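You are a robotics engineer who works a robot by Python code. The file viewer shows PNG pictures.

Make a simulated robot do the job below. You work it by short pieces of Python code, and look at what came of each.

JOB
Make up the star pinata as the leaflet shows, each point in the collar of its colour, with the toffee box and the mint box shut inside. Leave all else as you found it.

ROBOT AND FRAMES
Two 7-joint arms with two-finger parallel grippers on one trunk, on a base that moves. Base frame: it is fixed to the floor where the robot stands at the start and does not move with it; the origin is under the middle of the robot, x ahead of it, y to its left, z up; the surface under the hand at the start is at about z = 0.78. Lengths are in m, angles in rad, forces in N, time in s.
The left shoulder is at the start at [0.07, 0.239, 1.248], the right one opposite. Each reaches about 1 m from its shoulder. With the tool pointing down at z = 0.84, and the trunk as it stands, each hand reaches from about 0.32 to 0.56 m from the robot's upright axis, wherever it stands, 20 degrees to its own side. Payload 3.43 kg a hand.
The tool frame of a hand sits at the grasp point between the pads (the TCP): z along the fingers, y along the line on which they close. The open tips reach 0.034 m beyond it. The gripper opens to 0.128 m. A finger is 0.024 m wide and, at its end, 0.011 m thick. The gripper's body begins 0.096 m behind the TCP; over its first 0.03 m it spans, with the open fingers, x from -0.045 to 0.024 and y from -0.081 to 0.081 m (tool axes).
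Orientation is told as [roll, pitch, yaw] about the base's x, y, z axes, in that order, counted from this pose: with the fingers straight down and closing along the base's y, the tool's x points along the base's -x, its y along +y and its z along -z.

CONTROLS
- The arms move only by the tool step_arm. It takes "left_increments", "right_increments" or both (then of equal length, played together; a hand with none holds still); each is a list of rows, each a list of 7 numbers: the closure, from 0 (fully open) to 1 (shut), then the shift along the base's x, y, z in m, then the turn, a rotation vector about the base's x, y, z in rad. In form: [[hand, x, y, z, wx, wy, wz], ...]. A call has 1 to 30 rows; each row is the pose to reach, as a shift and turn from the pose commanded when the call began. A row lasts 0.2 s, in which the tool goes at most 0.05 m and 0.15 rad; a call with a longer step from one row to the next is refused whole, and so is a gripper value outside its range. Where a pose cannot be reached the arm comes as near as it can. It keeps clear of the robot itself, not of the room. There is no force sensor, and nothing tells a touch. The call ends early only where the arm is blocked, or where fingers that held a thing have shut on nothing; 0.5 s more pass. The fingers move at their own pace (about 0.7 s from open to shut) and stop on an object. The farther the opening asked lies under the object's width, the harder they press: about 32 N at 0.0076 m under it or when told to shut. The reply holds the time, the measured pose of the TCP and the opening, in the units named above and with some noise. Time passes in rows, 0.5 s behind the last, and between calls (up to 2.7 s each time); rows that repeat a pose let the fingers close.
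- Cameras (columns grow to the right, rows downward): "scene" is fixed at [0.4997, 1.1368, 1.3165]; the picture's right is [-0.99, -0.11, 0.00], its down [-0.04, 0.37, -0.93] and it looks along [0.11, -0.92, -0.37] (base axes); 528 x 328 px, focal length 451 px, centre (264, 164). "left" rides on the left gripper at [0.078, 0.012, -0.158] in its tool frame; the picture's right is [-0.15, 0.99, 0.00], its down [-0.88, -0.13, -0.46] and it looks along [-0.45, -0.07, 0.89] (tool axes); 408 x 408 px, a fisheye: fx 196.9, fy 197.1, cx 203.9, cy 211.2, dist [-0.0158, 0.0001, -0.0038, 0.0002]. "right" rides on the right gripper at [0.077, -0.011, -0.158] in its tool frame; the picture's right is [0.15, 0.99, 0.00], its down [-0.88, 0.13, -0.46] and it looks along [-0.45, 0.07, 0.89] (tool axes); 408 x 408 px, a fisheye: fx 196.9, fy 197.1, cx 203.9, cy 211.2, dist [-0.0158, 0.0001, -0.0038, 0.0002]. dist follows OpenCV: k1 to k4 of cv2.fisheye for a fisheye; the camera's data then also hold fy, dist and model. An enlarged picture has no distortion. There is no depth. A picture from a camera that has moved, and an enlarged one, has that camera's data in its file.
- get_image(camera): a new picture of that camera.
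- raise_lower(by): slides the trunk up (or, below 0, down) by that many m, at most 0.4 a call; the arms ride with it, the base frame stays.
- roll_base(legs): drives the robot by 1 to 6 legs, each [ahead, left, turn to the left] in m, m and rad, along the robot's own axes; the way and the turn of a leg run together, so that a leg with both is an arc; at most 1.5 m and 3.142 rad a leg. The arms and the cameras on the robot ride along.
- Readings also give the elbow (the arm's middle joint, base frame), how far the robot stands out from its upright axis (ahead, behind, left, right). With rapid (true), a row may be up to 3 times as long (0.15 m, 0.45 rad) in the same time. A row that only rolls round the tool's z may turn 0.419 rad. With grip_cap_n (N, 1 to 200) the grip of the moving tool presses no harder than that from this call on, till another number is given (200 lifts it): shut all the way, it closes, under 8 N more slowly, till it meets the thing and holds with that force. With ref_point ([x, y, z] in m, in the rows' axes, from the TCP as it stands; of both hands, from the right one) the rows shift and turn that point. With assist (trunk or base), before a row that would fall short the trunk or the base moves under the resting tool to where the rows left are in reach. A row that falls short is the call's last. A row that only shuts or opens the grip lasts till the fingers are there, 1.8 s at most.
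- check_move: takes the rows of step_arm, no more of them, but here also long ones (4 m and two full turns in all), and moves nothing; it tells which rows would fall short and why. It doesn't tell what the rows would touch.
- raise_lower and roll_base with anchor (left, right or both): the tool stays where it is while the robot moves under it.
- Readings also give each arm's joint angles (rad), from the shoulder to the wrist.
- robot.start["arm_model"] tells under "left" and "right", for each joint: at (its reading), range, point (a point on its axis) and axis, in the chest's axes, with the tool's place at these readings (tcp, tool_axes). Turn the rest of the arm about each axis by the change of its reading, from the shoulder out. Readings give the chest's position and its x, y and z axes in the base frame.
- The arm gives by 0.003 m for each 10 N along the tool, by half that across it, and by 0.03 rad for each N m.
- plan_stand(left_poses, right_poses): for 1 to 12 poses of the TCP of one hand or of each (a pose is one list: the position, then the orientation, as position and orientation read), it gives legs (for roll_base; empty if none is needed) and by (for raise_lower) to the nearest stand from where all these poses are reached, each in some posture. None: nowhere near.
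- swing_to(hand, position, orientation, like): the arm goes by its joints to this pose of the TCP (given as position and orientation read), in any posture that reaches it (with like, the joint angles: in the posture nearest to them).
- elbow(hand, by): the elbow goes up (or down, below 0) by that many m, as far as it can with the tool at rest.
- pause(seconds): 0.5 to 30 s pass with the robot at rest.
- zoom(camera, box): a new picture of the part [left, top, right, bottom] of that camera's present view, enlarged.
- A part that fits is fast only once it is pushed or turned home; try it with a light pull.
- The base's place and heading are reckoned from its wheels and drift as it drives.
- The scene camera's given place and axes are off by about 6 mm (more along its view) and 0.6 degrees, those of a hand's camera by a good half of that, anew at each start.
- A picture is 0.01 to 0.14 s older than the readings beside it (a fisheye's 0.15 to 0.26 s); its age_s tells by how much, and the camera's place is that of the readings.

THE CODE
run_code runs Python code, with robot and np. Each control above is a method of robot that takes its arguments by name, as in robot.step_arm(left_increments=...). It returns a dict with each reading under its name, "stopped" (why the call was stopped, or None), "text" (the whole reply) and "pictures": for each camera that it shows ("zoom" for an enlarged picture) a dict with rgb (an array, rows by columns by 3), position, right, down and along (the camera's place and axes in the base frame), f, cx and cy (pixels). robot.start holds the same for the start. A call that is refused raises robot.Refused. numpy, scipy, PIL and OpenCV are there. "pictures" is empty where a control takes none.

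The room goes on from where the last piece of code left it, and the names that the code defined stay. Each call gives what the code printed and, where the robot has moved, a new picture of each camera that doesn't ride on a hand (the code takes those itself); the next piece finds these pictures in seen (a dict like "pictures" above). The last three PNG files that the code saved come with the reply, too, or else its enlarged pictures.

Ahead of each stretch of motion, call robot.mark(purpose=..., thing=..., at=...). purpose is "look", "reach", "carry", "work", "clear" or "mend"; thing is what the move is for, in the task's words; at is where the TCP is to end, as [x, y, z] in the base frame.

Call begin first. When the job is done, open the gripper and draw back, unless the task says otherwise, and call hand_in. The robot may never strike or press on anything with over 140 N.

Request:
begin()

```text
The code runs in /workdir/runs/start0.
t: 0.0
left_position: [0.5772, -0.0729, 1.0068]
left_orientation: [0.001, 0.0, 0.0]
left_grip_width: 0.128
left_joint angles: [1.431, 0.112, -1.393, 1.567, -1.714, 1.73, -1.71]
left_elbow: [0.4954, 0.2545, 1.1927]
right_position: [0.3356, -0.4024, 0.9805]
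right_orientation: [0.003, 0.004, -0.001]
right_grip_width: 0.128
right_joint angles: [0.349, 1.452, -0.393, 2.519, -1.667, 1.637, -2.154]
right_elbow: [0.1208, -0.6629, 1.1984]
trunk travel left (down, up): [-0.729, 0.211]
robot x, y, heading: [-0.0013, -0.0, -0.002]
stands out: [0.623, 0.299, 0.319, 0.743]
chest position: [0.0047, -0.0029, 1.2485]
chest axes: [[1.0, 0.0, -0.0034], [0.0, 1.0, 0.002], [0.0034, -0.002, 1.0]]
at 0 s; pictures: scene
```

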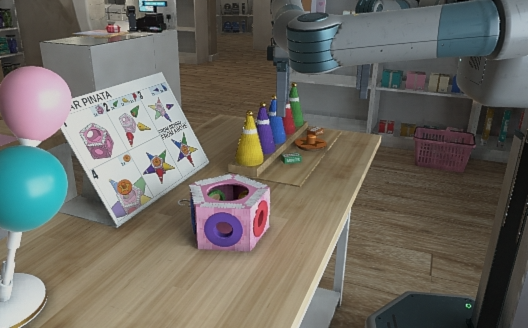

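```python
from PIL import Image
import json
print(robot.start.keys())
print(robot.start['text'])
def save(p,name): Image.fromarray(p['rgb']).save(name)
r=robot.zoom(camera='scene',box=[50,60,220,230]); p=r['pictures']['zoom']; print({k:v for k,v in p.items() if k!='rgb'}, p['rgb'].shape); save(p,'a.png')
r=robot.zoom(camera='scene',box=[215,70,345,200]); save(r['pictures']['zoom'],'b.png')
r=robot.zoom(camera='scene',box=[175,160,285,260]); save(r['pictures']['zoom'],'c.png')
```

```text
dict_keys(['stopped', 'text', 't', 'left_position', 'left_orientation', 'left_grip_width', 'left_joint angles', 'left_elbow', 'right_position', 'right_orientation', 'right_grip_width', 'right_joint angles', 'right_elbow', 'trunk travel left (down, up)', 'robot x, y, heading', 'stands out', 'chest position', 'chest axes', 'pictures', 'arm_model'])
t: 0.0
left_position: [0.5772, -0.0729, 1.0068]
left_orientation: [0.001, 0.0, 0.0]
left_grip_width: 0.128
left_joint angles: [1.431, 0.112, -1.393, 1.567, -1.714, 1.73, -1.71]
left_elbow: [0.4954, 0.2545, 1.1927]
right_position: [0.3356, -0.4024, 0.9805]
right_orientation: [0.003, 0.004, -0.001]
right_grip_width: 0.128
right_joint angles: [0.349, 1.452, -0.393, 2.519, -1.667, 1.637, -2.154]
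right_elbow: [0.1208, -0.6629, 1.1984]
trunk travel left (down, up): [-0.729, 0.211]
robot x, y, heading: [-0.0013, -0.0, -0.002]
stands out: [0.623, 0.299, 0.319, 0.743]
chest position: [0.0047, -0.0029, 1.2485]
chest axes: [[1.0, 0.0, -0.0034], [0.0, 1.0, 0.002], [0.0034, -0.002, 1.0]]
{'position': array([0.4997, 1.1368, 1.3165]), 'right': array([-0.9934, -0.1148,  0.    ]), 'down': array([-0.043 ,  0.3719, -0.9273]), 'along': array([ 0.1064, -0.9212, -0.3743]), 'f': 869.4, 'cx': 509.4, 'cy': 200.7, 'age_s': 0.032} (328, 528, 3)
at 0 s; pictures: a.png, b.png, c.png
```

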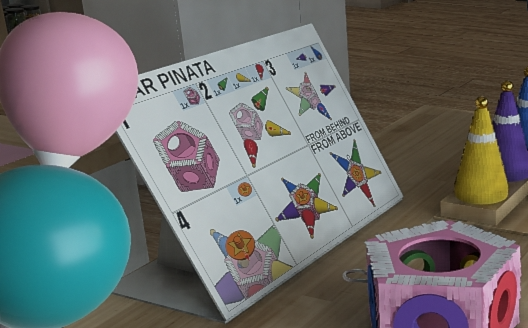

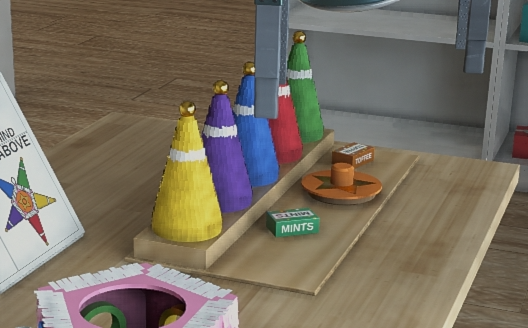

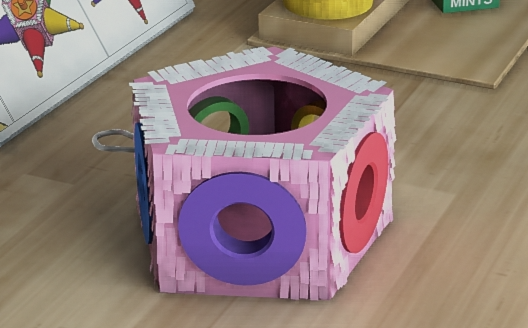

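```python
def info(p): return {k:(np.round(v,4).tolist() if isinstance(v,np.ndarray) else v) for k,v in p.items() if k!='rgb'}
L0=robot.get_image(camera='left')['pictures']['left']; print(info(L0))
R0=robot.get_image(camera='right')['pictures']['right']; print(info(R0))
Image.fromarray(L0['rgb']).resize((816,816),Image.LANCZOS).save('a.png')
Image.fromarray(R0['rgb']).resize((816,816),Image.LANCZOS).save('b.png')
print(robot.start['arm_model'])
ims=[]
for box in ([58,85,138,165],[110,70,190,150],[85,145,165,225],[135,115,215,195]):
    ims.append(robot.zoom(camera='scene',box=box)['pictures']['zoom']['rgb'])
print([i.shape for i in ims])
Image.fromarray(np.vstack([np.hstack(ims[:2]),np.hstack(ims[2:])])).save('c.png')
```

```text
{'position': [0.5011, -0.0611, 1.1631], 'right': [0.1442, 0.9895, 0.0001], 'down': [0.8816, -0.1286, 0.4543], 'along': [0.4496, -0.0654, -0.8909], 'f': 196.9, 'cx': 203.9, 'cy': 211.2, 'fy': 197.1, 'dist': [-0.0158, 0.0001, -0.0038, 0.0002], 'model': 'fisheye', 'age_s': 0.175}
{'position': [0.2597, -0.4155, 1.1391], 'right': [-0.1456, 0.9893, 0.0015], 'down': [0.8821, 0.1292, 0.4529], 'along': [0.4479, 0.0672, -0.8916], 'f': 196.9, 'cx': 203.9, 'cy': 211.2, 'fy': 197.1, 'dist': [-0.0158, 0.0001, -0.0038, 0.0002], 'model': 'fisheye', 'age_s': 0.201}
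{'left': {'at': [1.43152, 0.1117, -1.3926, 1.56696, -1.71391, 1.72997, -1.71042], 'range': [[-1.15192, 2.96706], [-0.40143, 2.56563], [-2.56563, 2.56563], [0.03491, 2.51327], [-2.86234, 2.86234], [-2.00713, 2.00713], [-3.00197, 3.00197]], 'point': [[0.0658, 0.1658, 0.0003], [0.0658, 0.2419, 0.0001], [0.1923, 0.2562, -0.0172], [0.4919, 0.2577, -0.0524], [0.5388, 0.1562, -0.0393], [0.57, -0.0675, -0.0022], [0.5703, -0.0677, -0.0572]], 'axis': [[0.0, -1.0, 0.002], [0.1355, 0.002, 0.9908], [-0.9846, -0.1113, 0.1349], [-0.1138, -0.1782, -0.9774], [-0.1365, 0.9773, -0.1623], [0.9902, 0.1392, 0.0053], [-0.0058, 0.003, 1.0]], 'slides': [False, False, False, False, False, False, False], 'tcp': [0.5714, -0.0682, -0.2382], 'tool_axes': [[-1.0, -0.0001, -0.0058], [-0.0001, 1.0, -0.003], [0.0058, -0.003, -1.0]]}, 'right': {'at': [0.34976, 1.45264, -0.39235, 2.51921, -1.66731, 1.63729, -2.15374], 'range': [[-1.15192, 2.96706], [-0.40143, 2.56563], [-2.56563, 2.56563], [0.03491, 2.51327], [-2.86234, 2.86234], [-2.00713, 2.00713], [-3.00197, 3.00197]], 'point': [[0.0658, -0.1608, 0.0009], [0.0658, -0.2369, 0.0011], [0.071, -0.3646, -0.0129], [0.1158, -0.661, -0.0466], [0.2022, -0.5889, -0.0425], [0.3279, -0.3982, -0.0272], [0.328, -0.3983, -0.0822]], 'axis': [[0.0, -1.0, 0.002], [-0.9383, -0.0007, -0.3458], [0.0407, -0.9933, -0.1085], [0.0415, -0.1069, 0.9934], [0.5489, 0.8332, 0.0667], [-0.8349, 0.5503, -0.003], [0.0027, -0.0014, -1.0]], 'slides': [False, False, False, False, False, False, False], 'tcp': [0.3285, -0.3986, -0.2632], 'tool_axes': [[-1.0, -0.0002, -0.0027], [-0.0002, 1.0, -0.0014], [0.0027, -0.0014, -1.0]]}}
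[(328, 528, 3), (328, 528, 3), (328, 528, 3), (328, 528, 3)]
at 0 s; pictures: a.png, b.png, c.png
```

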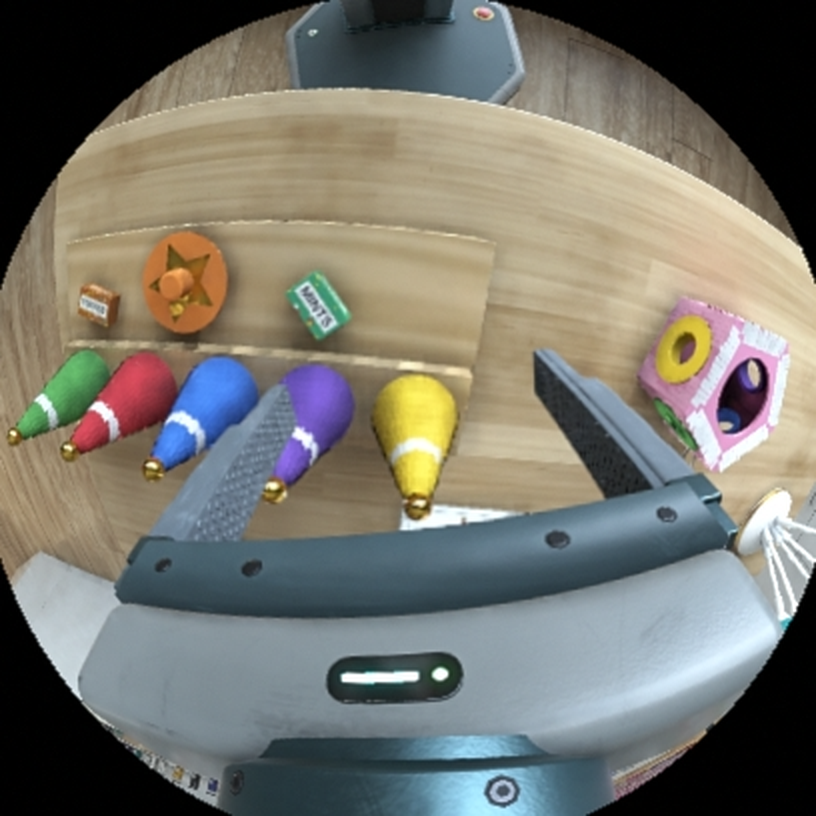

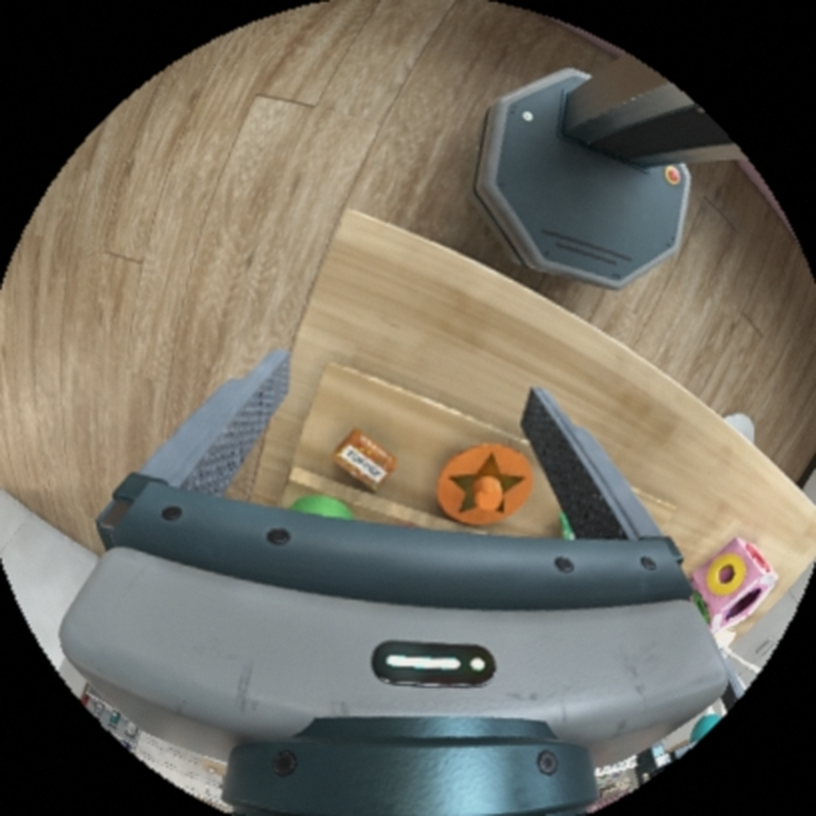

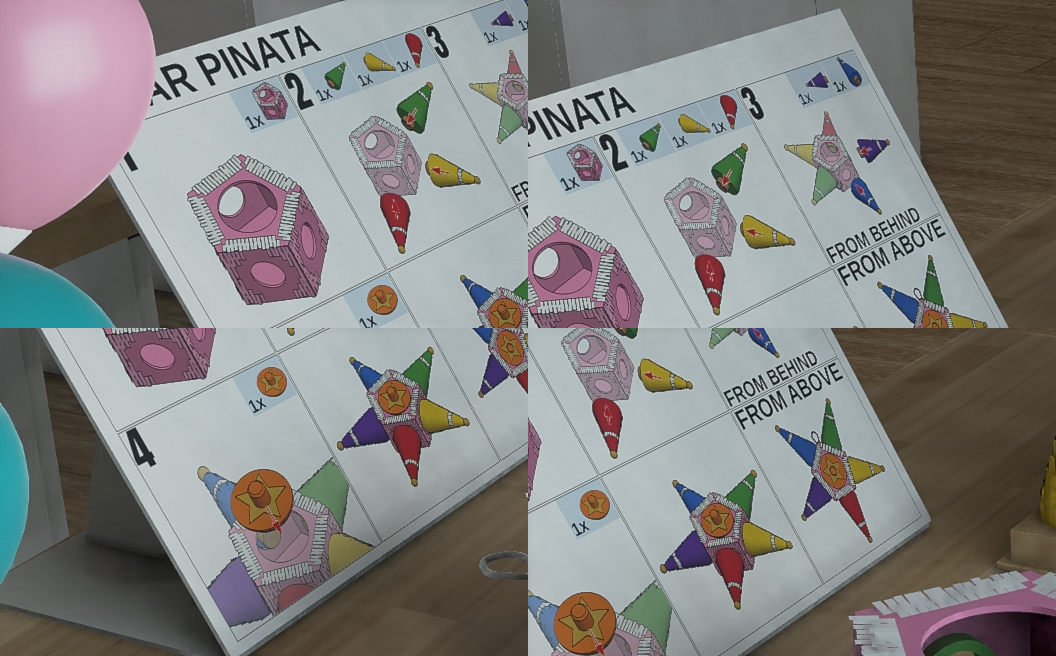

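```python
def Z(cam,box):
    return robot.zoom(camera=cam,box=[float(b) for b in box])['pictures']['zoom']
def grid(ps,name,cols=2,s=1):
    ims=[p['rgb'] if isinstance(p,dict) else p for p in ps]
    while len(ims)%cols: ims.append(np.zeros_like(ims[0]))
    a=np.vstack([np.hstack(ims[i:i+cols]) for i in range(0,len(ims),cols)])
    im=Image.fromarray(a)
    if s!=1: im=im.resize((int(im.width*s),int(im.height*s)),Image.LANCZOS)
    im.save(name)
grid([Z('scene',b) for b in ([110,100,160,150],[140,80,190,130],[100,165,150,215],[155,125,205,175])],'a.png',s=1.5)
zl=[Z('left',b) for b in ([300,130,408,250],[140,150,260,270],[20,100,140,220],[110,110,200,200])]
print([p['rgb'].shape for p in zl]); print(info(zl[0]))
grid(zl,'b.png',s=1.5)
zs=[Z('scene',b) for b in ([225,100,285,185],[275,115,335,170],[185,170,280,255],[255,75,315,140])]
grid(zs,'c.png',s=1.5)
```

```text
[(408, 408, 3), (408, 408, 3), (408, 408, 3), (408, 408, 3)]
{'position': [0.5011, -0.0611, 1.1631], 'right': [0.1442, 0.9895, 0.0001], 'down': [0.8816, -0.1286, 0.4543], 'along': [0.4496, -0.0654, -0.8909], 'f': 163.6, 'cx': 57.1, 'cy': 350.6, 'age_s': 0.175}
at 0 s; pictures: a.png, b.png, c.png
```

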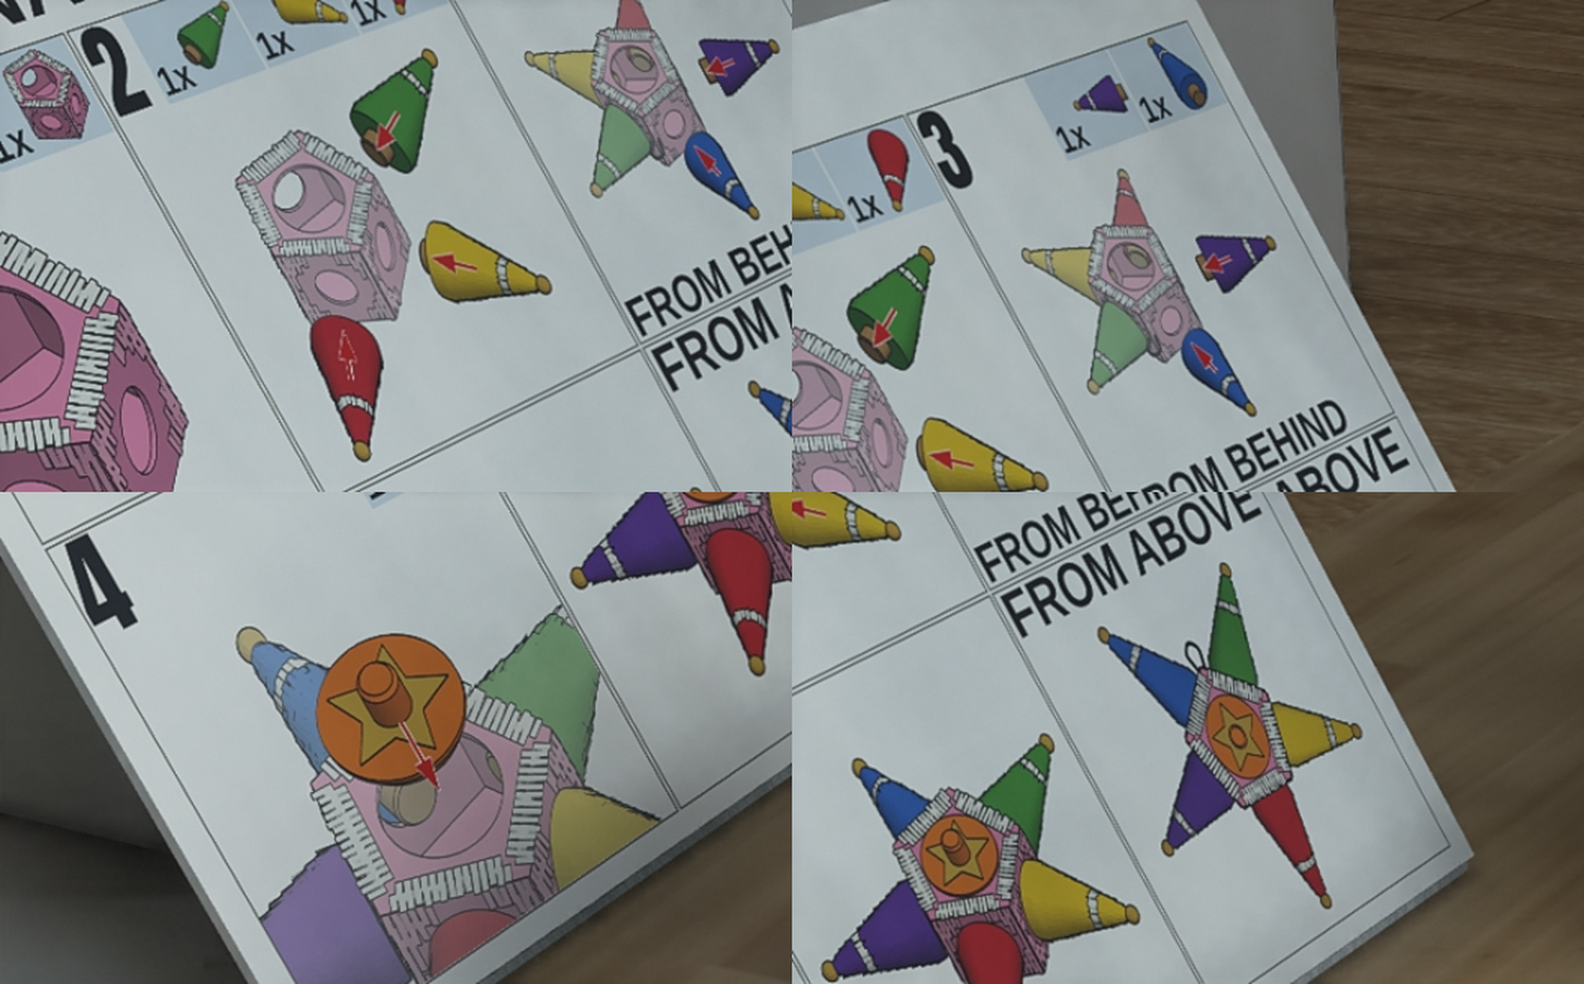

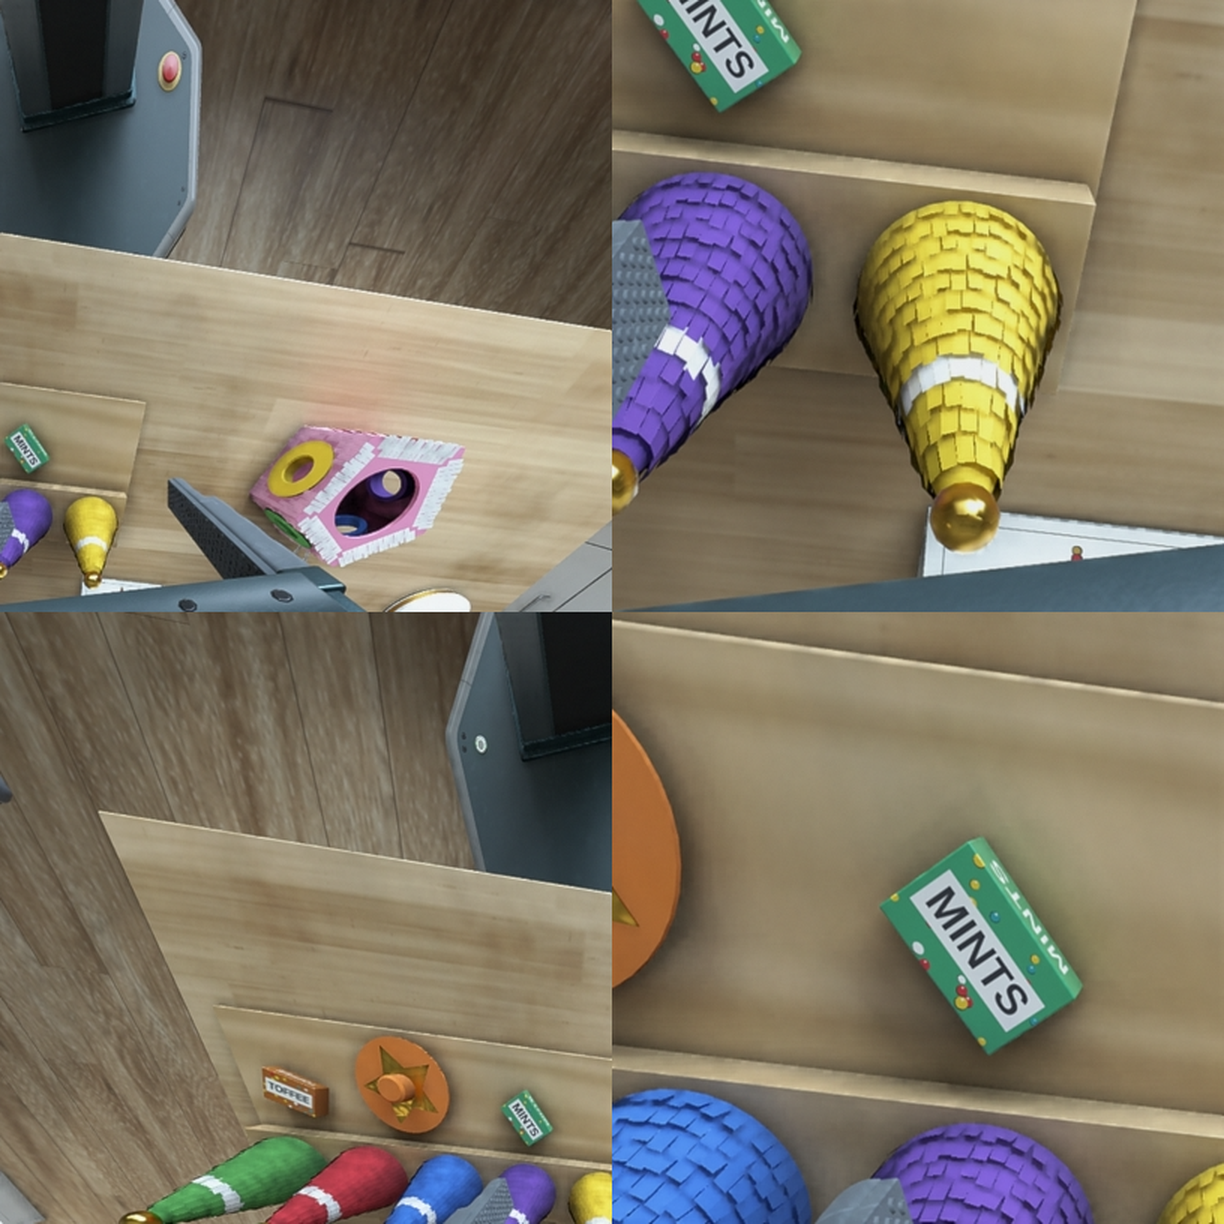

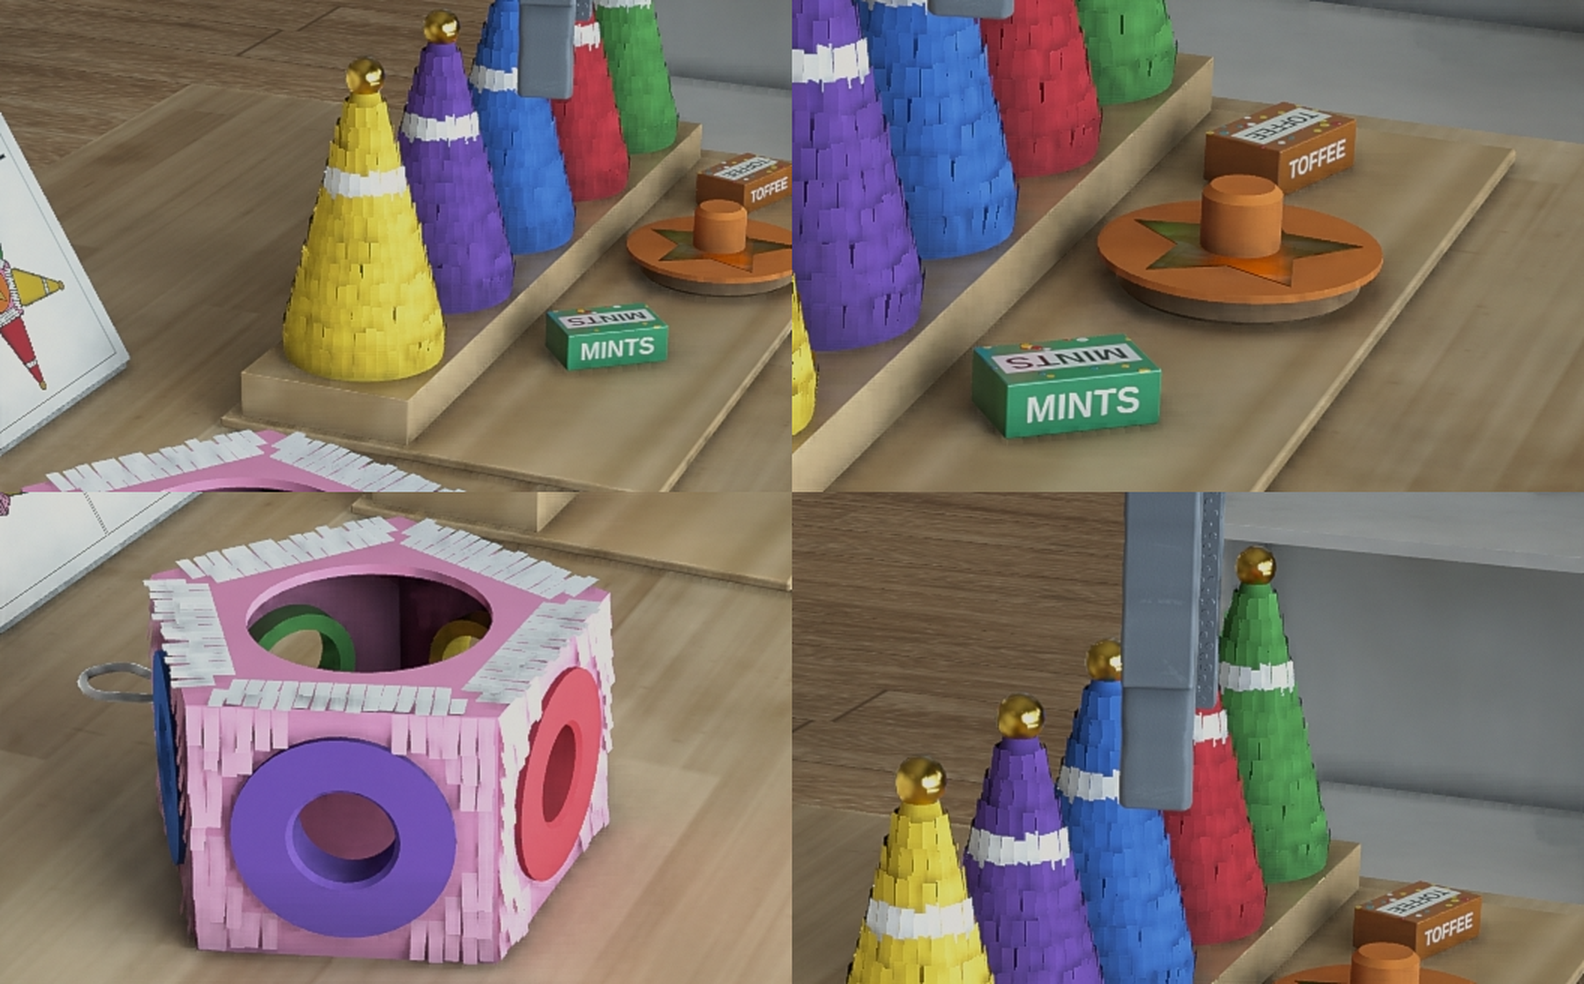

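```python
import cv2
from scipy.spatial.transform import Rotation as Rot
from scipy.optimize import least_squares
from PIL import ImageDraw
np.set_printoptions(precision=4,suppress=True,linewidth=150)
def Rc(p): return np.array([p['right'],p['down'],p['along']],float)
def ray(p,u,v):
    if p.get('model')=='fisheye':
        K=np.array([[p['f'],0,p['cx']],[0,p['fy'],p['cy']],[0,0,1.]])
        x,y=cv2.fisheye.undistortPoints(np.array([[[u,v]]],float),K,np.array(p['dist'],float))[0,0]
    else:
        x,y=(u-p['cx'])/p['f'],(v-p['cy'])/p['f']
    d=Rc(p).T@np.array([x,y,1.]); return np.array(p['position'],float),d/np.linalg.norm(d)
def proj(p,X):
    X=np.atleast_2d(X); c=(X-np.array(p['position']))@Rc(p).T
    if p.get('model')=='fisheye':
        r=np.hypot(c[:,0],c[:,1]); th=np.arctan2(r,c[:,2]); k=p['dist']
        td=th*(1+k[0]*th**2+k[1]*th**4+k[2]*th**6+k[3]*th**8)
        return np.c_[p['f']*td*c[:,0]/r+p['cx'],p['fy']*td*c[:,1]/r+p['cy']]
    return np.c_[p['f']*c[:,0]/c[:,2]+p['cx'],p['f']*c[:,1]/c[:,2]+p['cy']]
def onz(p,u,v,z):
    o,d=ray(p,u,v); return o+d*(z-o[2])/d[2]
def tri(*obs):
    A=np.zeros((3,3));b=np.zeros(3);rs=[]
    for p,u,v in obs:
        o,d=ray(p,u,v);M=np.eye(3)-np.outer(d,d);A+=M;b+=M@o;rs.append((o,M))
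    X=np.linalg.solve(A,b); return X,[round(float(np.linalg.norm(M@(X-o))),4) for o,M in rs]
def show(p,name,s=2,curves=(),pts=()):
    im=Image.fromarray(p['rgb']); im=im.resize((im.width*s,im.height*s),Image.LANCZOS); d=ImageDraw.Draw(im)
    for c in curves:
        q=proj(p,np.array(c))*s; d.line([tuple(x) for x in q],fill=(0,255,255),width=1)
    for X in pts:
        q=proj(p,np.array(X))[0]*s; d.line([q[0]-4,q[1],q[0]+4,q[1]],fill=(255,0,0)); d.line([q[0],q[1]-4,q[0],q[1]+4],fill=(255,0,0))
    if name: im.save(name)
    return np.array(im)
SB=Z('scene',[185,170,280,255]); show(SB,'a.png')
LB=Z('left',[325,150,385,230]); show(LB,'b.png'); print(info(LB))
RB=Z('right',[345,265,390,320]); show(RB,'c.png'); print(info(RB))
```

```text
{'position': [0.5011, -0.0611, 1.1631], 'right': [0.1442, 0.9895, 0.0001], 'down': [0.8816, -0.1286, 0.4543], 'along': [0.4496, -0.0654, -0.8909], 'f': 561.6, 'cx': -401.8, 'cy': 300.7, 'age_s': 0.175}
{'position': [0.2597, -0.4155, 1.1391], 'right': [-0.1456, 0.9893, 0.0015], 'down': [0.8821, 0.1292, 0.4529], 'along': [0.4479, 0.0672, -0.8916], 'f': 227.1, 'cx': -79.4, 'cy': -79.4, 'age_s': 0.201}
at 0 s; pictures: a.png, b.png, c.png
```

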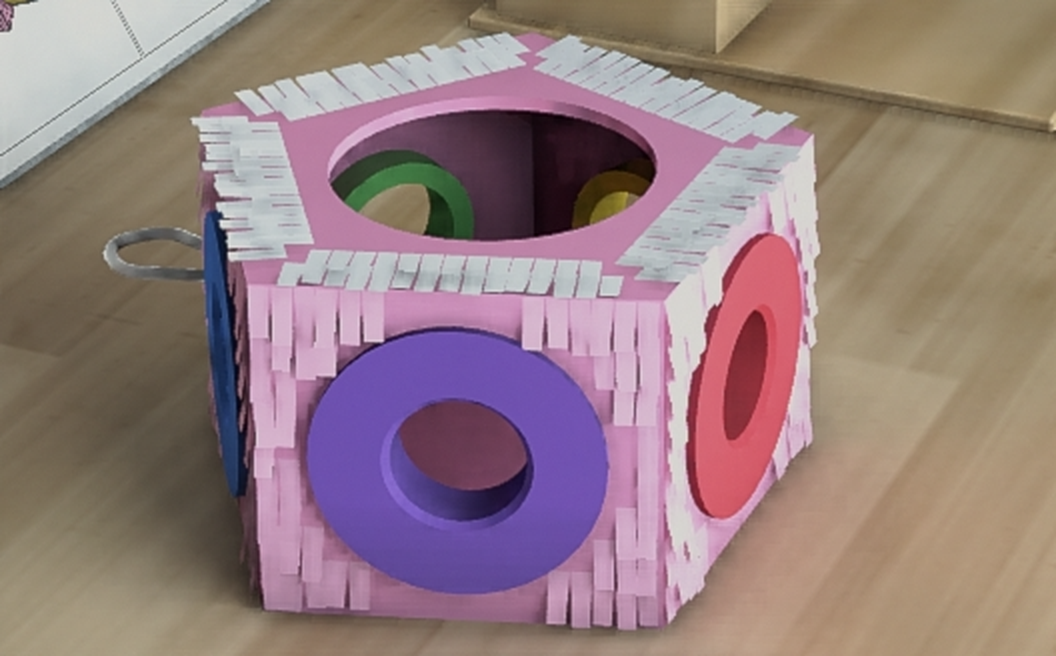

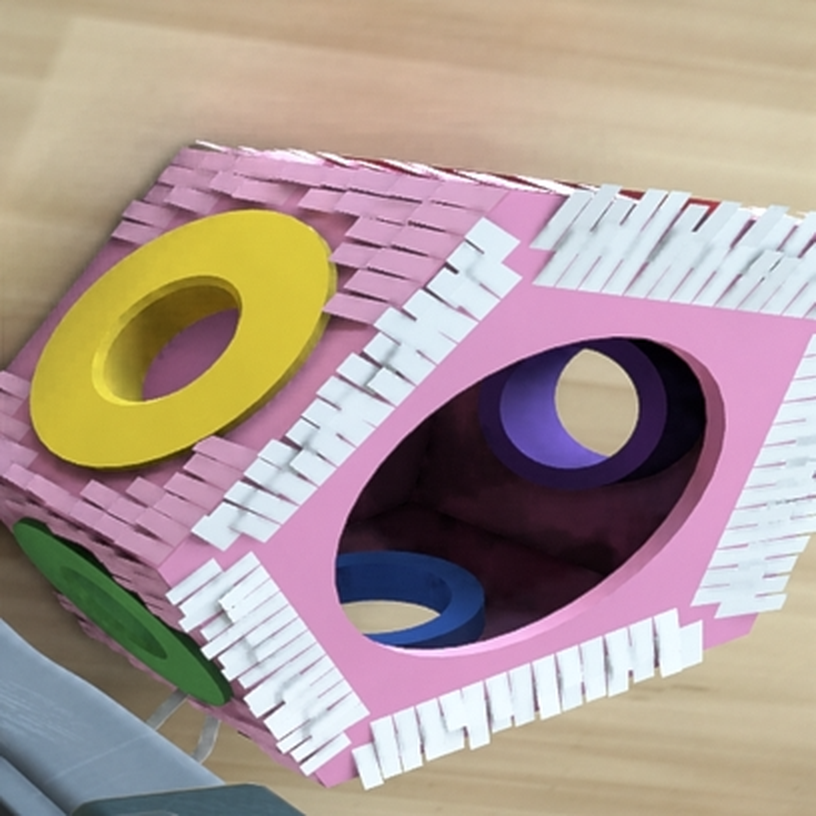

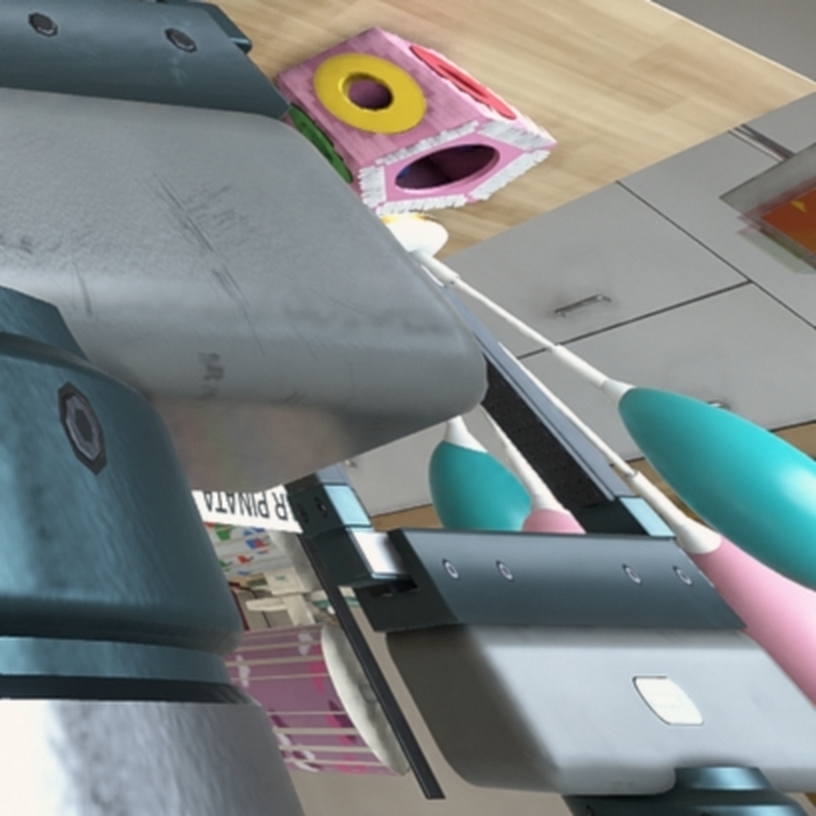

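```python
h=lambda p,u,v:(p,u/2,v/2)
print('RY',tri(h(SB,812,135),h(LB,511,188),h(RB,488,119)))
print('YG',tri(h(SB,535,32),h(LB,157,568)))
print('GB',tri(h(SB,200,110),h(LB,328,787)))
print('BP',tri(h(SB,245,287),h(LB,750,634)))
print('PR',tri(h(SB,664,302),h(RB,556,142)))
print('RYb',tri(h(SB,811,441),h(LB,185,147),h(RB,375,28)))
SC=Z('scene',[225,75,335,190]); show(SC,'a.png',3)
LC=Z('left',[60,130,240,280]); show(LC,'b.png',3); print(info(LC))
RC=Z('right',[150,190,280,280]); show(RC,'c.png',3); print(info(RC))
```

```text
RY (array([0.5845, 0.2319, 0.8888]), [0.0089, 0.0076, 0.0044])
YG (array([0.6752, 0.1769, 0.8927]), [0.0091, 0.0091])
GB (array([0.7607, 0.2477, 0.8922]), [0.0102, 0.0102])
BP (array([0.7216, 0.3489, 0.8909]), [0.009, 0.009])
PR (array([0.6162, 0.3314, 0.8849]), [0.0064, 0.0064])
RYb (array([0.584 , 0.2336, 0.7889]), [0.009, 0.0073, 0.0053])
{'position': [0.5011, -0.0611, 1.1631], 'right': [0.1442, 0.9895, 0.0001], 'down': [0.8816, -0.1286, 0.4543], 'along': [0.4496, -0.0654, -0.8909], 'f': 343.2, 'cx': 340.0, 'cy': 220.6, 'age_s': 0.175}
{'position': [0.2597, -0.4155, 1.1391], 'right': [-0.1456, 0.9893, 0.0015], 'down': [0.8821, 0.1292, 0.4529], 'along': [0.4479, 0.0672, -0.8916], 'f': 564.8, 'cx': 166.0, 'cy': 126.8, 'age_s': 0.201}
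at 0 s; pictures: a.png, b.png, c.png
```

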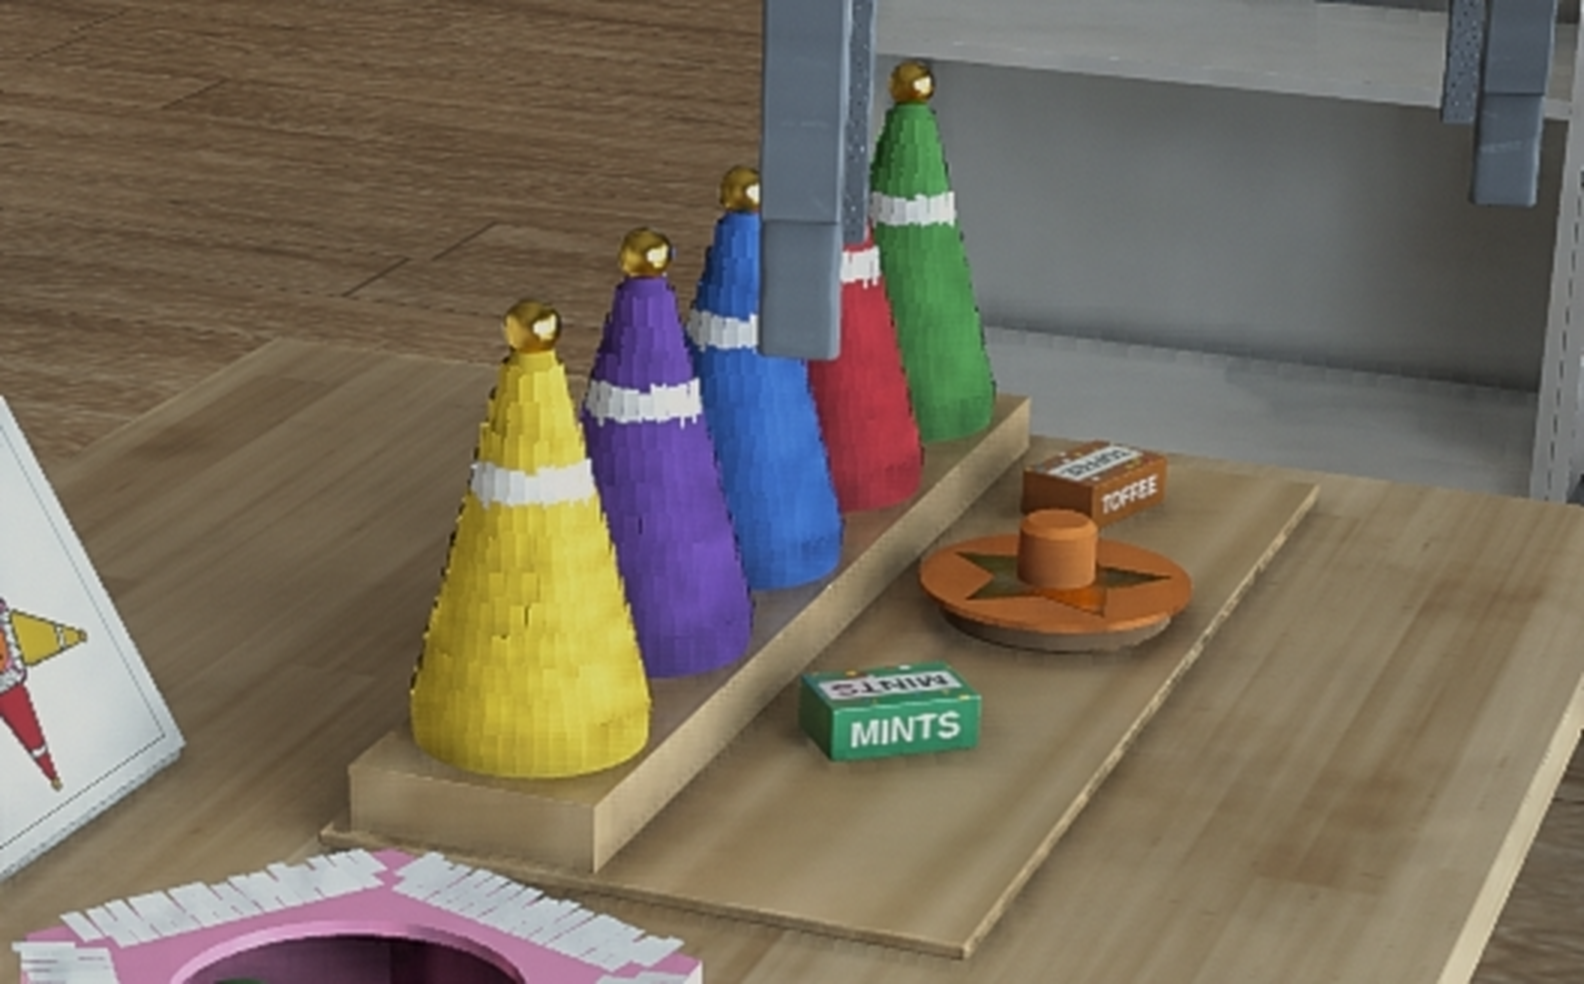

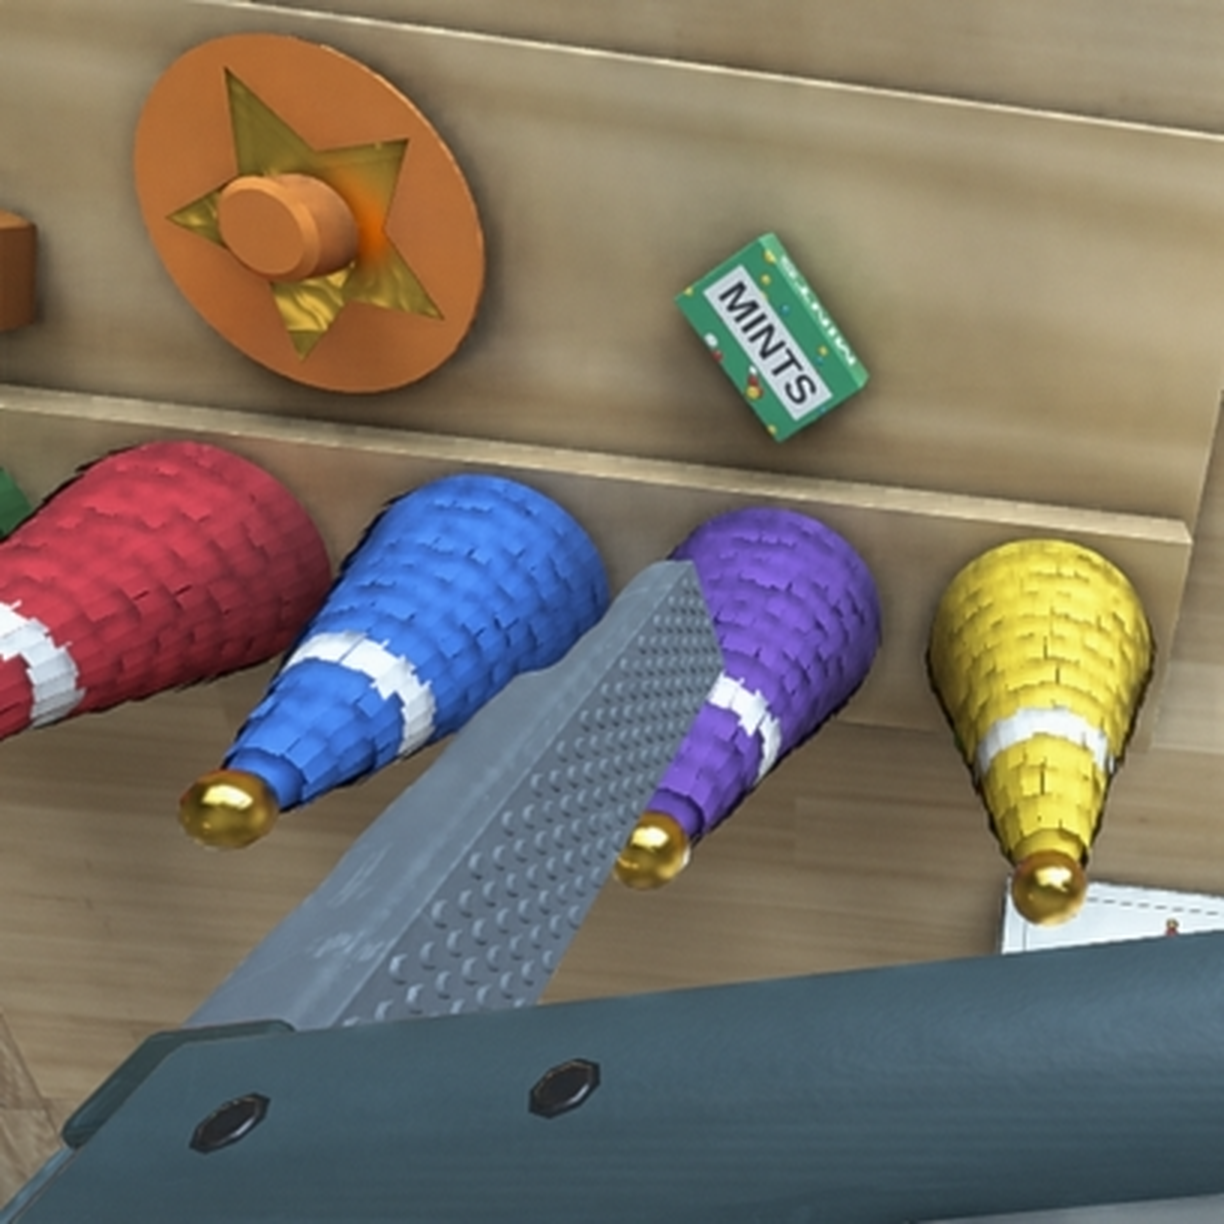

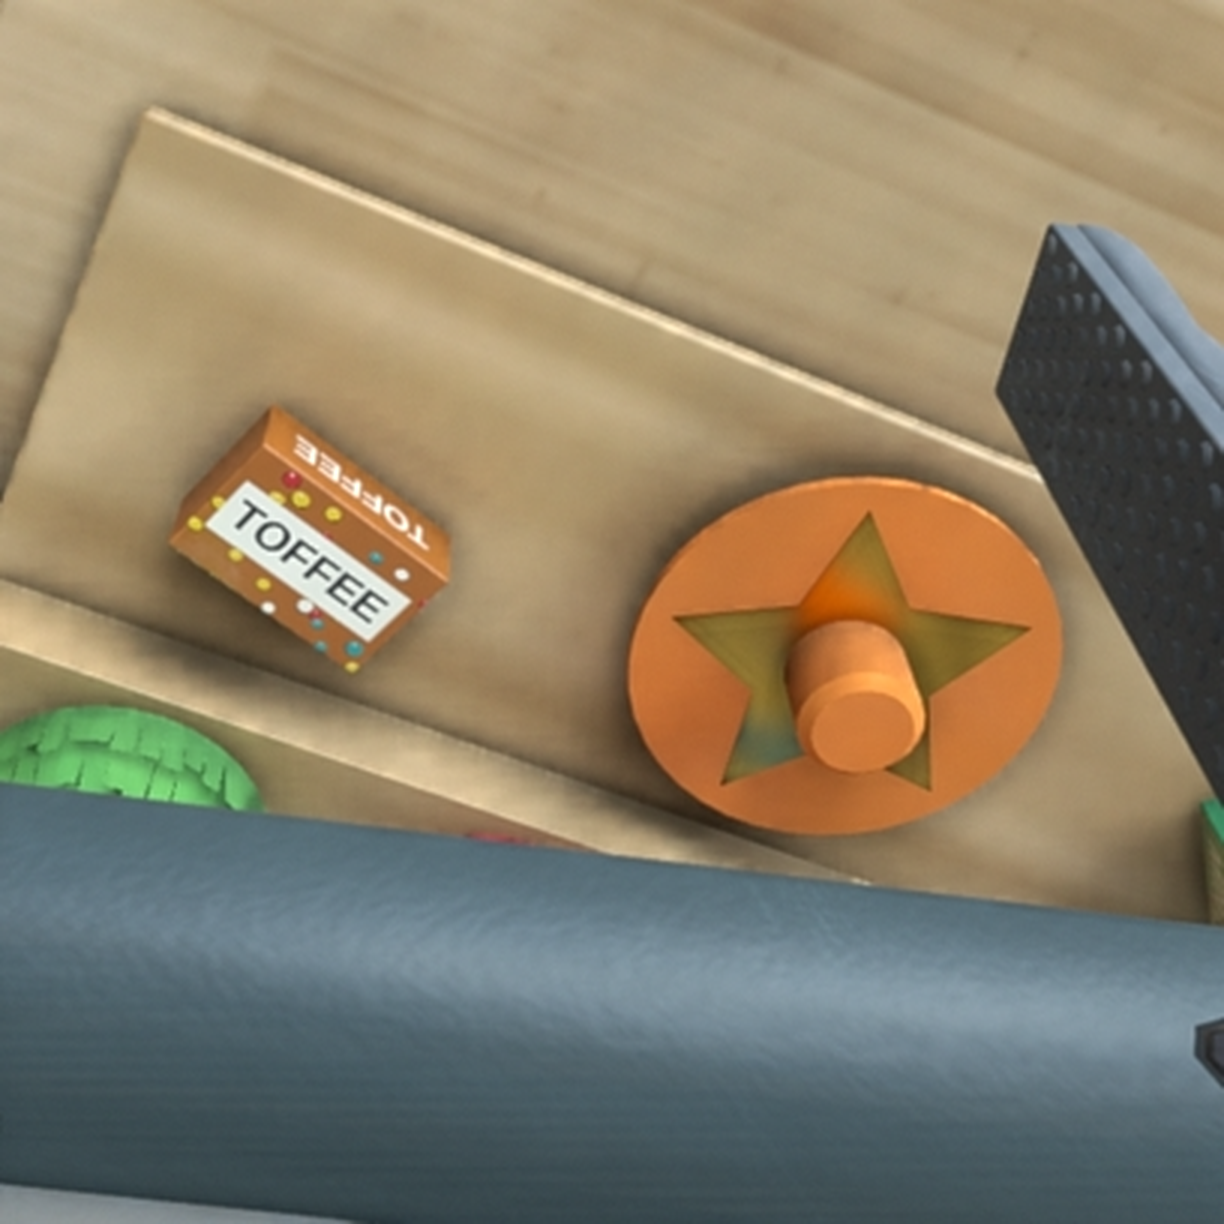

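```python
LF1=Z('left',[120,180,160,220]); LF2=Z('left',[252,165,292,205])
RF1=Z('right',[120,165,160,205]); RF2=Z('right',[248,185,288,225])
grid([LF1,LF2,RF1,RF2],'a.png',s=1.5)
SF1=Z('scene',[260,70,305,120]); SF2=Z('scene',[345,60,390,110])
grid([SF1,SF2],'b.png',s=1.5)
LC2=Z('left',[0,110,110,240]); show(LC2,'c.png',3); print(info(LC2))
```

```text
{'position': [0.5011, -0.0611, 1.1631], 'right': [0.1442, 0.9895, 0.0001], 'down': [0.8816, -0.1286, 0.4543], 'along': [0.4496, -0.0654, -0.8909], 'f': 170.0, 'cx': 364.3, 'cy': 364.3, 'age_s': 0.175}
at 0 s; pictures: a.png, b.png, c.png
```

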